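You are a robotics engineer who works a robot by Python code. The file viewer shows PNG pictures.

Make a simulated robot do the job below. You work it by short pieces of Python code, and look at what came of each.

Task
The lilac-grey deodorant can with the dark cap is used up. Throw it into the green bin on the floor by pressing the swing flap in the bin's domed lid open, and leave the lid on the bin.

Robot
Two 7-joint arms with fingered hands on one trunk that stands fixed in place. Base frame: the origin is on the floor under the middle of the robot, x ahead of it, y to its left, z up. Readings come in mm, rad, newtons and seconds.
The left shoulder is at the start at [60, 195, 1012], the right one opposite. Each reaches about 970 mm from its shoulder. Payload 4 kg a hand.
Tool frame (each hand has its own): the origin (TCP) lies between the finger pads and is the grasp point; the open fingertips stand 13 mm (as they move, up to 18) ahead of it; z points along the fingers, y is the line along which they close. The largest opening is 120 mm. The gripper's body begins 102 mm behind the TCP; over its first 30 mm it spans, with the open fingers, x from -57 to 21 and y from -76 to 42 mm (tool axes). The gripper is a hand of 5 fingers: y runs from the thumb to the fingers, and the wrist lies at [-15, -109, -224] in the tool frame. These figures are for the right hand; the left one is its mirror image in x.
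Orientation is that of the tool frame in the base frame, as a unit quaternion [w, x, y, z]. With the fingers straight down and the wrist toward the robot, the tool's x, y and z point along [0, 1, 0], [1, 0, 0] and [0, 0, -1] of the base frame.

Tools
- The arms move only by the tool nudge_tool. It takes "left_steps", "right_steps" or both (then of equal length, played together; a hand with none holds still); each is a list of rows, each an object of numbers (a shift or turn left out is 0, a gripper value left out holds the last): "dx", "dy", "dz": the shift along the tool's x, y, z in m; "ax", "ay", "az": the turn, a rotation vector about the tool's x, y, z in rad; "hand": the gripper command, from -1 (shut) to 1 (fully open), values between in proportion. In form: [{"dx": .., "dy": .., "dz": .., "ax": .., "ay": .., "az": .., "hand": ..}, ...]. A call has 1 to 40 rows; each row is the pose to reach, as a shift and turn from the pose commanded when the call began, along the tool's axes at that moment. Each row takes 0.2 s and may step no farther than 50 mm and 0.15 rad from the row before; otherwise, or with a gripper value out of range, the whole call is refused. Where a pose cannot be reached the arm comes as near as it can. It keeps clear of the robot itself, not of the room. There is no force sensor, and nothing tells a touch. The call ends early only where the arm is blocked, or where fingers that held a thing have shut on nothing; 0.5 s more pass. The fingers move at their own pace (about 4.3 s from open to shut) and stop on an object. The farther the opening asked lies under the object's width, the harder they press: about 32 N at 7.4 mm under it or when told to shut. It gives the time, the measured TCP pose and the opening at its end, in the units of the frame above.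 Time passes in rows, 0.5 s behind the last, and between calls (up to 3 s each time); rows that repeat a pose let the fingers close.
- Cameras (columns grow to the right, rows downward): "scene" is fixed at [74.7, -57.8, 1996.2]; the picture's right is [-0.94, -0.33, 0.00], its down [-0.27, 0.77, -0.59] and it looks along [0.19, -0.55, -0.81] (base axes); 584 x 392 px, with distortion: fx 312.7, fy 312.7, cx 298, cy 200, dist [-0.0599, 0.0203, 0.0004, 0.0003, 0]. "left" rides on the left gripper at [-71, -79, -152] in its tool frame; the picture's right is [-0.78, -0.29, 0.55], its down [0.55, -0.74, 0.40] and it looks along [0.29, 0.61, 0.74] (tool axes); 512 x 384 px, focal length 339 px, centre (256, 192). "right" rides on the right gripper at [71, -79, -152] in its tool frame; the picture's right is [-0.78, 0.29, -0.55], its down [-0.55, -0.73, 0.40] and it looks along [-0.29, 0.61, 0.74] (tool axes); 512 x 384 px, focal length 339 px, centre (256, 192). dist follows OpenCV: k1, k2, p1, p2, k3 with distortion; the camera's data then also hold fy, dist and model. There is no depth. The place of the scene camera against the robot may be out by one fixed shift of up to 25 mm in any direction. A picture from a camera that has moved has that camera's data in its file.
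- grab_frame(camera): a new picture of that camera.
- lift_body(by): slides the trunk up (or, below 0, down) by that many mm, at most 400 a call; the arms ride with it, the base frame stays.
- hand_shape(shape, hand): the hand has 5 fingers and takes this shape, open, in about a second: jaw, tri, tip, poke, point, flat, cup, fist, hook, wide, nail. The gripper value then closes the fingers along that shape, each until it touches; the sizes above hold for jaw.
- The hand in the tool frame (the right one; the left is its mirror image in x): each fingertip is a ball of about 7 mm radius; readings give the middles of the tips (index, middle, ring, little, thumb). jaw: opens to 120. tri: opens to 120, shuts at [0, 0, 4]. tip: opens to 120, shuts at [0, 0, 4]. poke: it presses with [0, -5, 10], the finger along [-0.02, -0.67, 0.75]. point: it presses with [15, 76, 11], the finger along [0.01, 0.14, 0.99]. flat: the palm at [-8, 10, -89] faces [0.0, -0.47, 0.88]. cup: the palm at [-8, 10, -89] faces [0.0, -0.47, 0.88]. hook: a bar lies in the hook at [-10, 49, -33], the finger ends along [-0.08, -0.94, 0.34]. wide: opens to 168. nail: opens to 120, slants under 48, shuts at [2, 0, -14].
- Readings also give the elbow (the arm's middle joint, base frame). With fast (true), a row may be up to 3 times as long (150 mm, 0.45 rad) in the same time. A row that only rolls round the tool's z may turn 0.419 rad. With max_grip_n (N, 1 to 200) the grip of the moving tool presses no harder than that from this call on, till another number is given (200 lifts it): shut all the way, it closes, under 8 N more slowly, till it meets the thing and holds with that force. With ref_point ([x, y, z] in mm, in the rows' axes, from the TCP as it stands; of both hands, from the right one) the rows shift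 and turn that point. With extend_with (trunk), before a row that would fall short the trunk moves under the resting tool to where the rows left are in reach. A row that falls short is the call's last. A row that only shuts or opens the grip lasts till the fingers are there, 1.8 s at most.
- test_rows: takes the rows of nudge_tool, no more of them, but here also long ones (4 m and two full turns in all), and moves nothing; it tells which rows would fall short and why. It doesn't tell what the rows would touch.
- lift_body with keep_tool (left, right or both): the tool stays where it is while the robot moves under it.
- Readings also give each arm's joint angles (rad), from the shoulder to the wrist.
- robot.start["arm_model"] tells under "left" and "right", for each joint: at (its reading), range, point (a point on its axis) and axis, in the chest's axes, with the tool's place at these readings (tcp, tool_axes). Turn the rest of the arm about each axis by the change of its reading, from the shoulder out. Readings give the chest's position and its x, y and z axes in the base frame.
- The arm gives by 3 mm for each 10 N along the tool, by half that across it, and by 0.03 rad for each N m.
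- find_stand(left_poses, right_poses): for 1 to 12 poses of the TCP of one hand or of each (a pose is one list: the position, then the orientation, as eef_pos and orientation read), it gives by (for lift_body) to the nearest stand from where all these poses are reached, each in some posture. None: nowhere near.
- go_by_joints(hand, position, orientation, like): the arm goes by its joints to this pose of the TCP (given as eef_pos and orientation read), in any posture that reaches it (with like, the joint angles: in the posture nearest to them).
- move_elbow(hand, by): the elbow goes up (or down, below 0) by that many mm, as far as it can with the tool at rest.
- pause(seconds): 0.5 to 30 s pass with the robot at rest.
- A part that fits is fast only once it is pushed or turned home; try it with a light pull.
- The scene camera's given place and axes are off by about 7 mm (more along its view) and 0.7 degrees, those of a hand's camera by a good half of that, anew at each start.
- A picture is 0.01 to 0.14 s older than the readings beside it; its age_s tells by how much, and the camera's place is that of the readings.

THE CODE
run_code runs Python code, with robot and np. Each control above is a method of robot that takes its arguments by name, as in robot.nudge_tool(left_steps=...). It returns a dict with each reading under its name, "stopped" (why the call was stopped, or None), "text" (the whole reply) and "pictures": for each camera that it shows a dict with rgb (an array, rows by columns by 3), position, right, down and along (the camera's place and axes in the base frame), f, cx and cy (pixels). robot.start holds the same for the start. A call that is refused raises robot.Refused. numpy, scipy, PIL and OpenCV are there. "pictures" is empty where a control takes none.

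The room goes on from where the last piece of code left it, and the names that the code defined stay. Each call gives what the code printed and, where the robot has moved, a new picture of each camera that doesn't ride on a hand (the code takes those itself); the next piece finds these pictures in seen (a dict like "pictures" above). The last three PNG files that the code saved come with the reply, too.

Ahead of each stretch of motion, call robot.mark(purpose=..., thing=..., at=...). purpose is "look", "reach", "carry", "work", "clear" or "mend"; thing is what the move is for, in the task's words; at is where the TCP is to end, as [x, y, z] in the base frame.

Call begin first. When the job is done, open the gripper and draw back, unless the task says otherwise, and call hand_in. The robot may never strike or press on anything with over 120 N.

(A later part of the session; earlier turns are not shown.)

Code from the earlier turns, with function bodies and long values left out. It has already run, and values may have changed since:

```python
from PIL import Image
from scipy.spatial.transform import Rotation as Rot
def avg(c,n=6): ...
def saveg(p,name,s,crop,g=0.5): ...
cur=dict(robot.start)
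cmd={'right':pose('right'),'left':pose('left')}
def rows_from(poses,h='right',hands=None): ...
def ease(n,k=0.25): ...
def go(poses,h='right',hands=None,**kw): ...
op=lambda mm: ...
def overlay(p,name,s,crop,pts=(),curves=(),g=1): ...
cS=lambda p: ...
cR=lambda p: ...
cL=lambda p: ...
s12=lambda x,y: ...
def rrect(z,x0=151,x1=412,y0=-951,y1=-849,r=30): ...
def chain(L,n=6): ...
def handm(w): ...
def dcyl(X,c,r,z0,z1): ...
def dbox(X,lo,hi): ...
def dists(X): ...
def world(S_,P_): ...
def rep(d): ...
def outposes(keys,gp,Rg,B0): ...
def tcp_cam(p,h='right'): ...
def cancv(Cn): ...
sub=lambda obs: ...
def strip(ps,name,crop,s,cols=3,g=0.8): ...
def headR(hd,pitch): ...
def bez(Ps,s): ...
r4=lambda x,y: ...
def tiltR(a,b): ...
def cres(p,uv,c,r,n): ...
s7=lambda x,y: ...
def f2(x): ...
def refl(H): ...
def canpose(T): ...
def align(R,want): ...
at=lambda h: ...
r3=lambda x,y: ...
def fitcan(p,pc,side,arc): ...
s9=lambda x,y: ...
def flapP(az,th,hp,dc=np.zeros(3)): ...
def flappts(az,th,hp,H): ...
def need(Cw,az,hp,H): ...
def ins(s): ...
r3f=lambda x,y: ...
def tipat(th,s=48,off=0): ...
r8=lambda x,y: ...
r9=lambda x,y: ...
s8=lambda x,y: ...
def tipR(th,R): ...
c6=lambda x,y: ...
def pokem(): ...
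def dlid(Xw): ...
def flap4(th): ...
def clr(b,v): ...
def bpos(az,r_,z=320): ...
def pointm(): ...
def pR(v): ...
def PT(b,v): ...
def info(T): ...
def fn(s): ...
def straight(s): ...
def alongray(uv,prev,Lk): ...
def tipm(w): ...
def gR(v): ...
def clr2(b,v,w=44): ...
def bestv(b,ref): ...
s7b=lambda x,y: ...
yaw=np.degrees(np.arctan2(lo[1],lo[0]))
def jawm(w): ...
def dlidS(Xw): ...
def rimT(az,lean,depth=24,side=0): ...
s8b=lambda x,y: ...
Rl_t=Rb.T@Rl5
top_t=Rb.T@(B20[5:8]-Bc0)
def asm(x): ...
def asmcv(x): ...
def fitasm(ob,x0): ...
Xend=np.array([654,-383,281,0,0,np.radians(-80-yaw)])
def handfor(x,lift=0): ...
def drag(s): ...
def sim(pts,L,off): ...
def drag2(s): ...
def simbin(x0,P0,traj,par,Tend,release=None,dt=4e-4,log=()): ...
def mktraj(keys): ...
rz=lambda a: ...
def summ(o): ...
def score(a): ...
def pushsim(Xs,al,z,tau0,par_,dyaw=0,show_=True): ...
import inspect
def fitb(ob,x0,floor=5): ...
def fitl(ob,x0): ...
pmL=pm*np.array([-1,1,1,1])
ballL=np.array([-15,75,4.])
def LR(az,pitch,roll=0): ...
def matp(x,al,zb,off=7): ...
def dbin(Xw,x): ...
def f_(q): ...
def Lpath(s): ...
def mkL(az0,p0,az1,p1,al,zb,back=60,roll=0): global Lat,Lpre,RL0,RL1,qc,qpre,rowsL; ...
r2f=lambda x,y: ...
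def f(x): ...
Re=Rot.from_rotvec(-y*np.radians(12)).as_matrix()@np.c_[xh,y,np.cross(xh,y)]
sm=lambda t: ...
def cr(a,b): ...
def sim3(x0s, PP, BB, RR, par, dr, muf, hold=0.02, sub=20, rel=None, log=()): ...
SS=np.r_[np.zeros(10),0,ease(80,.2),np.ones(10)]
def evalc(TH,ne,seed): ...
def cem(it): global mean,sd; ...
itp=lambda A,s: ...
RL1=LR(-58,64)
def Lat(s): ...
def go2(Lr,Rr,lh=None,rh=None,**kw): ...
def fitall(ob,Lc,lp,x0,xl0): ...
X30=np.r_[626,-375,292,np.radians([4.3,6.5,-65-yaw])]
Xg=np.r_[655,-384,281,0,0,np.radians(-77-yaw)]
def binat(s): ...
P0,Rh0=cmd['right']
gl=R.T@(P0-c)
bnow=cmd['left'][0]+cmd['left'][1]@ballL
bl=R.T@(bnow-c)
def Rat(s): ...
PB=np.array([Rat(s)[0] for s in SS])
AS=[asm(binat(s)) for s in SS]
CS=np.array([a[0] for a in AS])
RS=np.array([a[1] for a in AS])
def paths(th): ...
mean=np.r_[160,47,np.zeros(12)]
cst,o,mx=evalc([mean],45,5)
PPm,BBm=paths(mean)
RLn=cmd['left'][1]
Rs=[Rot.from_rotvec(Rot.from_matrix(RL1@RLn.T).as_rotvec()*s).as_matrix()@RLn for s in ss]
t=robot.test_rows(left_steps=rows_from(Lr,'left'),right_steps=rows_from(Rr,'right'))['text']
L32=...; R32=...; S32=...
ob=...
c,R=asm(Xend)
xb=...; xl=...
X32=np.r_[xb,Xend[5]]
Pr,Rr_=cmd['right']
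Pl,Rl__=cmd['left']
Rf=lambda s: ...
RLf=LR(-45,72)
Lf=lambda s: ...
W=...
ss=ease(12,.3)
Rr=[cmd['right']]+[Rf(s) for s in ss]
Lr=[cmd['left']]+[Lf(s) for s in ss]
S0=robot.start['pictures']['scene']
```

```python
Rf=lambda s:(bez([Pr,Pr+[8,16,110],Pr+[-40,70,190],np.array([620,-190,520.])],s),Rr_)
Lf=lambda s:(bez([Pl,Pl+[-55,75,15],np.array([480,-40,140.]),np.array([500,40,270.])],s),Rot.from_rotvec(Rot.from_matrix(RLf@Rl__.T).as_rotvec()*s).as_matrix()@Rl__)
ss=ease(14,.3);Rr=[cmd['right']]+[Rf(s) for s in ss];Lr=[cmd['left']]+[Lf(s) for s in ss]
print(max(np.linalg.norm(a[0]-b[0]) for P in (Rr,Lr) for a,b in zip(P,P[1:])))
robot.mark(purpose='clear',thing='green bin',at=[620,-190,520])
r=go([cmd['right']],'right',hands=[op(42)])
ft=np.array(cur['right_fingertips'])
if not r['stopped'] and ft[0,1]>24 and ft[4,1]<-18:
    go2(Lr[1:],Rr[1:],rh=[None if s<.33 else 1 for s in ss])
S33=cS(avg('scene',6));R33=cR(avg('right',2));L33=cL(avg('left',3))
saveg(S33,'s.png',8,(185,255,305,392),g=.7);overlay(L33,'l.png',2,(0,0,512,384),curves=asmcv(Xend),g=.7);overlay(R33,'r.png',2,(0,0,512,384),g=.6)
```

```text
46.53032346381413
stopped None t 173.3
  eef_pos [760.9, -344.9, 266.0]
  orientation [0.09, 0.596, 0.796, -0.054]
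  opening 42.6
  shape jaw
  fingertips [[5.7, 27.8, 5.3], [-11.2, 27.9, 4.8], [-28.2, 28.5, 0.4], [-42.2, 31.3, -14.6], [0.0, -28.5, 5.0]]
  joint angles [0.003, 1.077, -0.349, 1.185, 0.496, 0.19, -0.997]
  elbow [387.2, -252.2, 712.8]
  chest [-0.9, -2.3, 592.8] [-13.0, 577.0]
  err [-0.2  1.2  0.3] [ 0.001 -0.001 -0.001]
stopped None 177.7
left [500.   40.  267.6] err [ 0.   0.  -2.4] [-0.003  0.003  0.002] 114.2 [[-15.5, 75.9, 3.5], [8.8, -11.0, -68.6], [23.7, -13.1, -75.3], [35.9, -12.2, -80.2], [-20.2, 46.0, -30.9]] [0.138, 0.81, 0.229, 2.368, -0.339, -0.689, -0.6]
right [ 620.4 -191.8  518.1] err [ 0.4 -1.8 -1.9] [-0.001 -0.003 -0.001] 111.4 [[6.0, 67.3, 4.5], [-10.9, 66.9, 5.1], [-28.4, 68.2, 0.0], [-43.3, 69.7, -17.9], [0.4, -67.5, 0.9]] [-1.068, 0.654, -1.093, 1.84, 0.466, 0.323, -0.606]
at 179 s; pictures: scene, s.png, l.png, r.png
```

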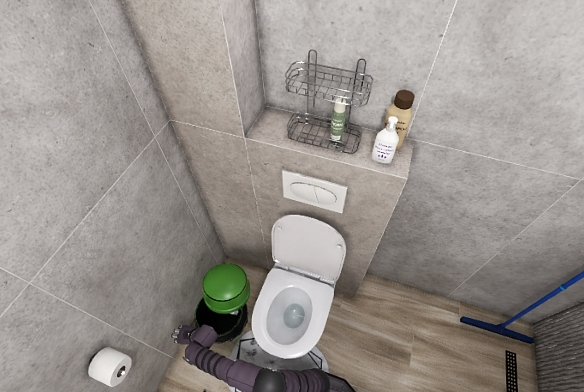

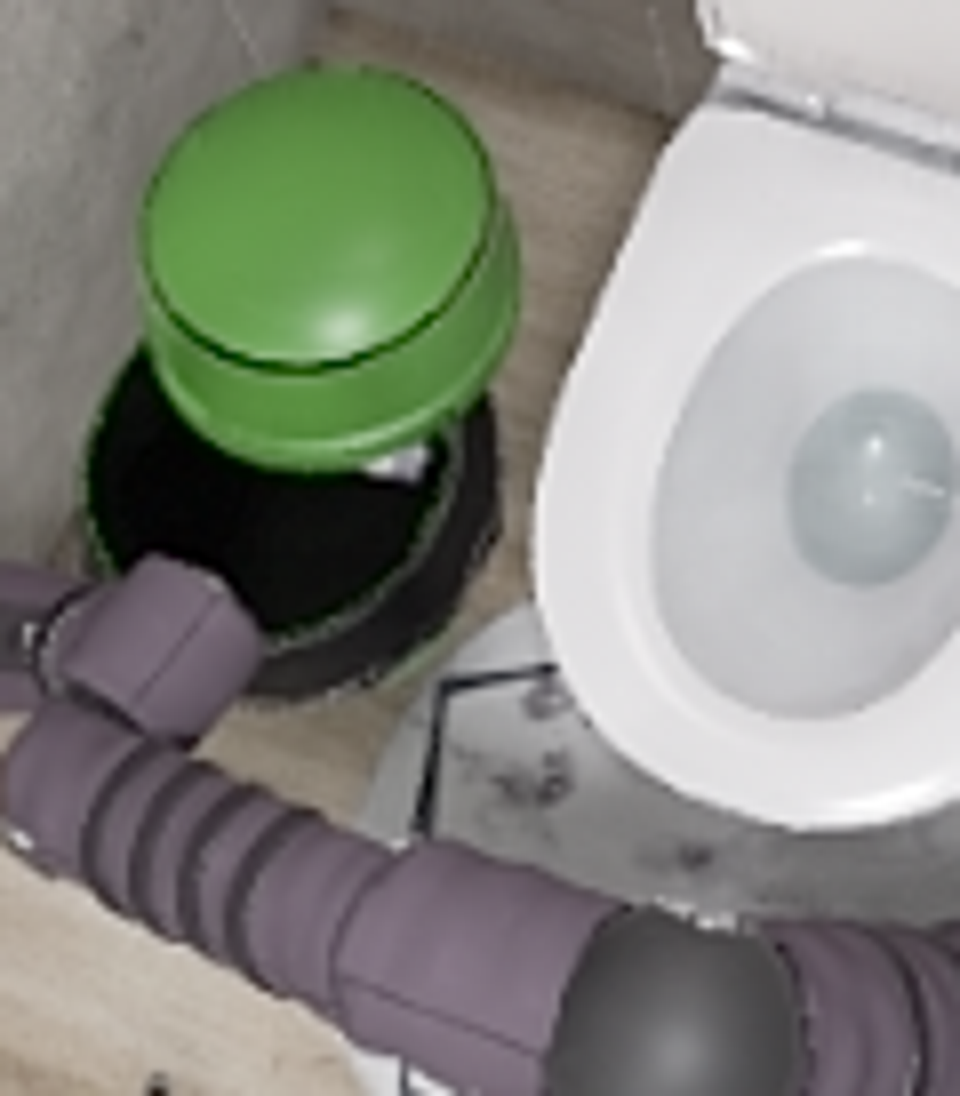

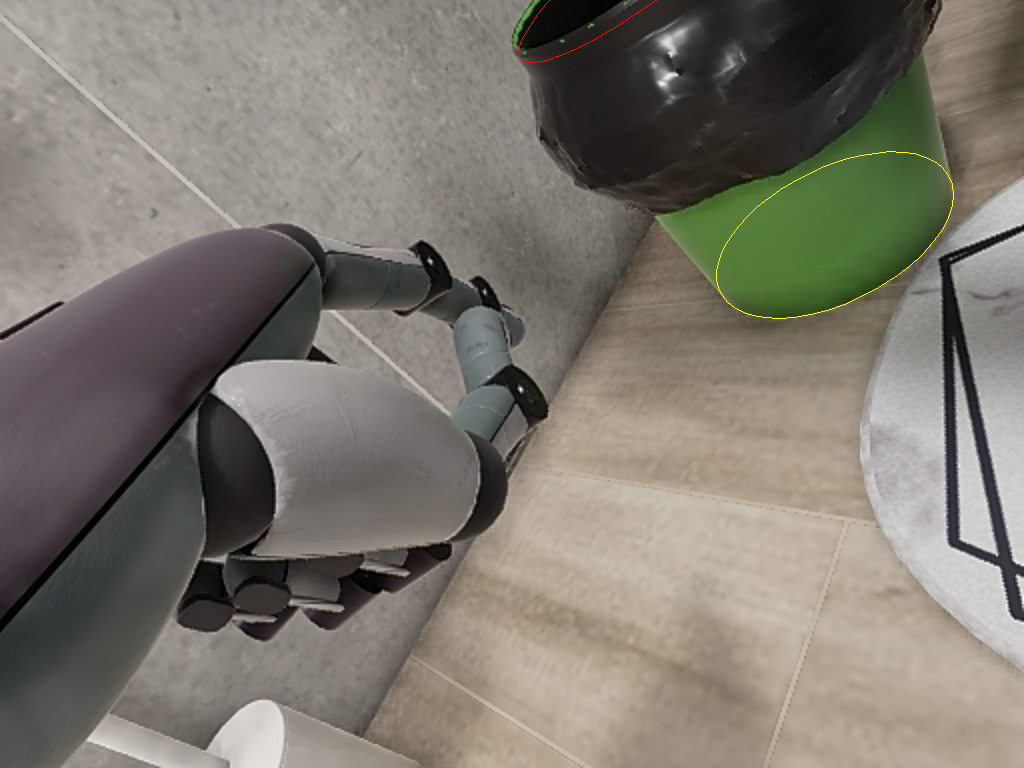

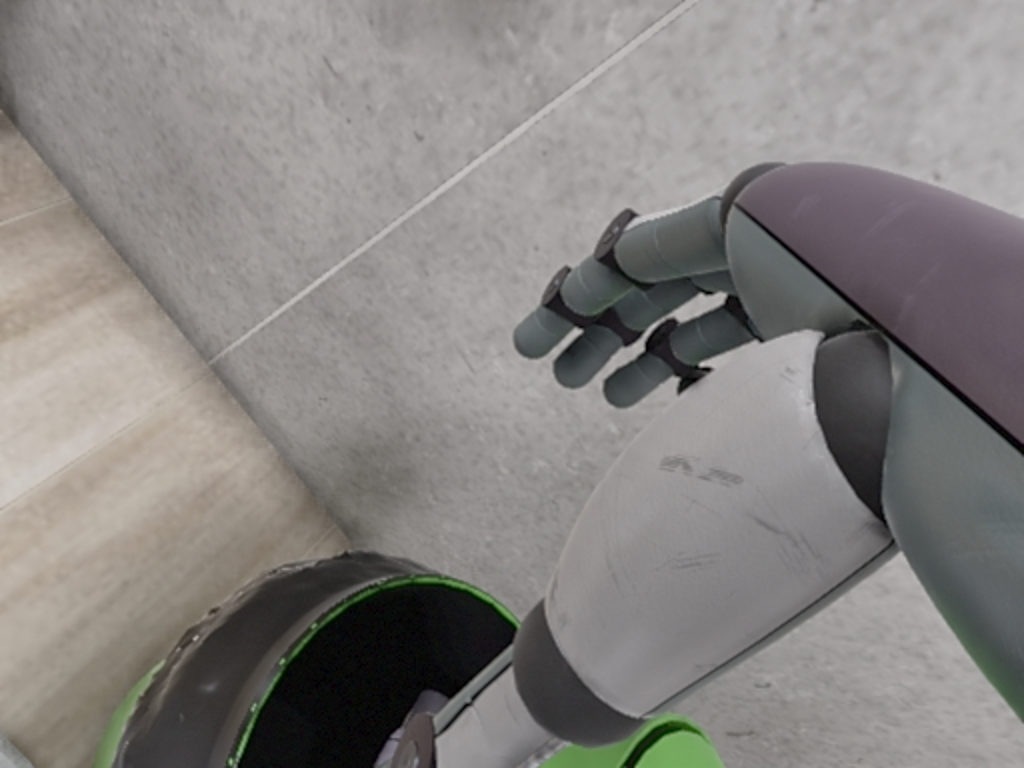

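```python
S34=cS(avg('scene',8));S0c=cS(S0)
o0=[(S0c,'top',[s8b(*u) for u in [(400,82),(455,145),(465,205),(420,295),(350,345),(265,358),(170,325),(123,230)]],1),(S0c,'rim',[s8b(*u) for u in [(95,430),(86,500),(120,590),(200,638),(290,638),(380,585),(450,480)]],1)]
o1=[(S34,'top',[s8b(*u) for u in [(420,85),(478,145),(492,215),(450,305),(380,355),(290,370),(190,335),(143,240)]],1),(S34,'rim',[s8b(*u) for u in [(100,420),(87,490),(108,565),(290,638),(380,585),(448,480)]],1)]
a=fitasm(o0,Xend+[0,0,0,.01,.01,0]);b=fitasm(o1,Xend+[0,0,0,.01,.01,0])
A=S0['rgb'].astype(float);B=S34['rgbf'];D=np.abs(A/A.mean()-B/B.mean()).mean(2)*400
im=np.vstack([np.hstack([A,B]),np.hstack([np.repeat(D[...,None],3,2).clip(0,255),np.zeros_like(A)])]).astype(np.uint8)
Image.fromarray(im).resize((1752,1176),Image.BICUBIC).save('d.png')
saveg(R33,'r.png',6,(110,270,380,384),g=.45)
```

```text
rim [ 649. -381.  292.] base [ 634. -362.   12.] tilt [3.8 3. ] lid az -77.1 lid low [ 675. -497.  280.] rms 1.0
rim [ 651. -383.  288.] base [ 639. -377.    7.] tilt [1.2 2.5] lid az -85.7 lid low [ 659. -502.  282.] rms 0.9
at 184 s; pictures: d.png, r.png
```

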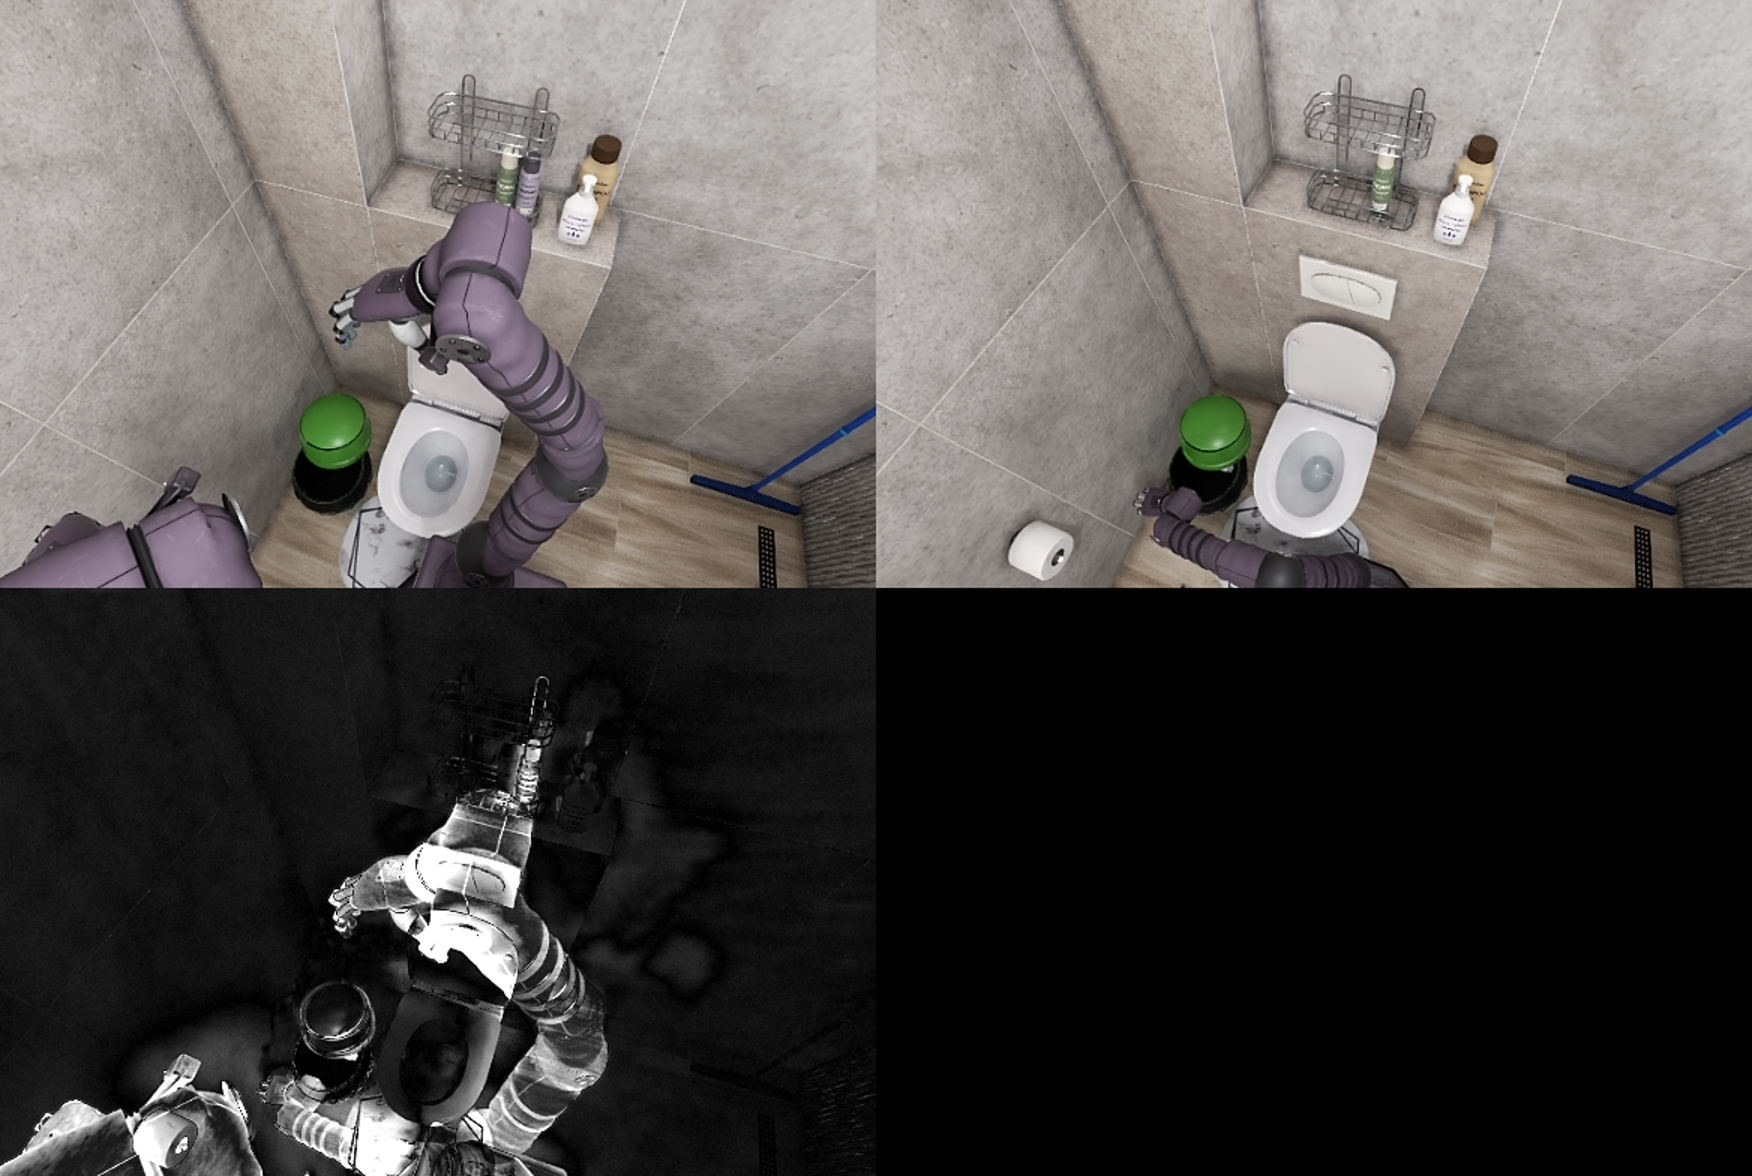

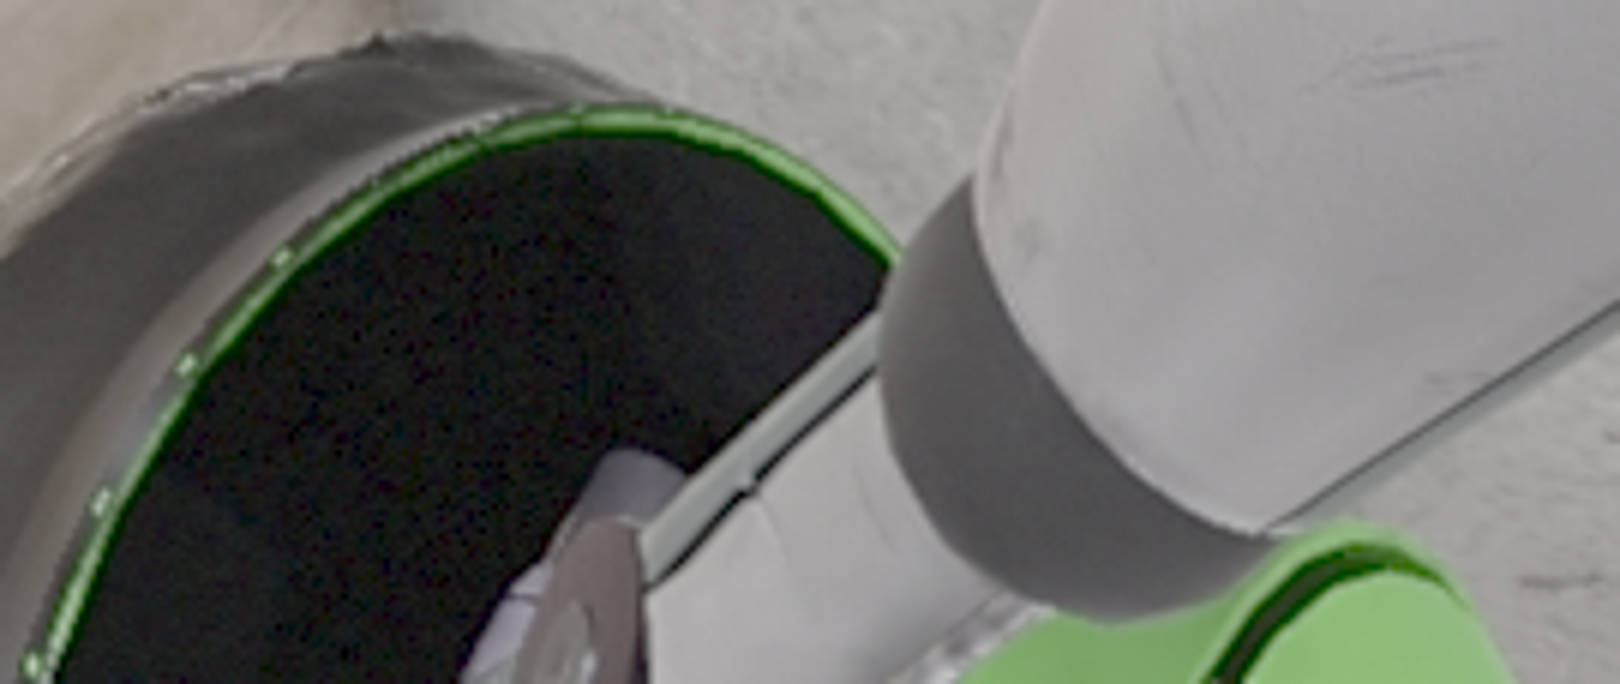

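Request:
hand_in()

```text
Handed in.
```

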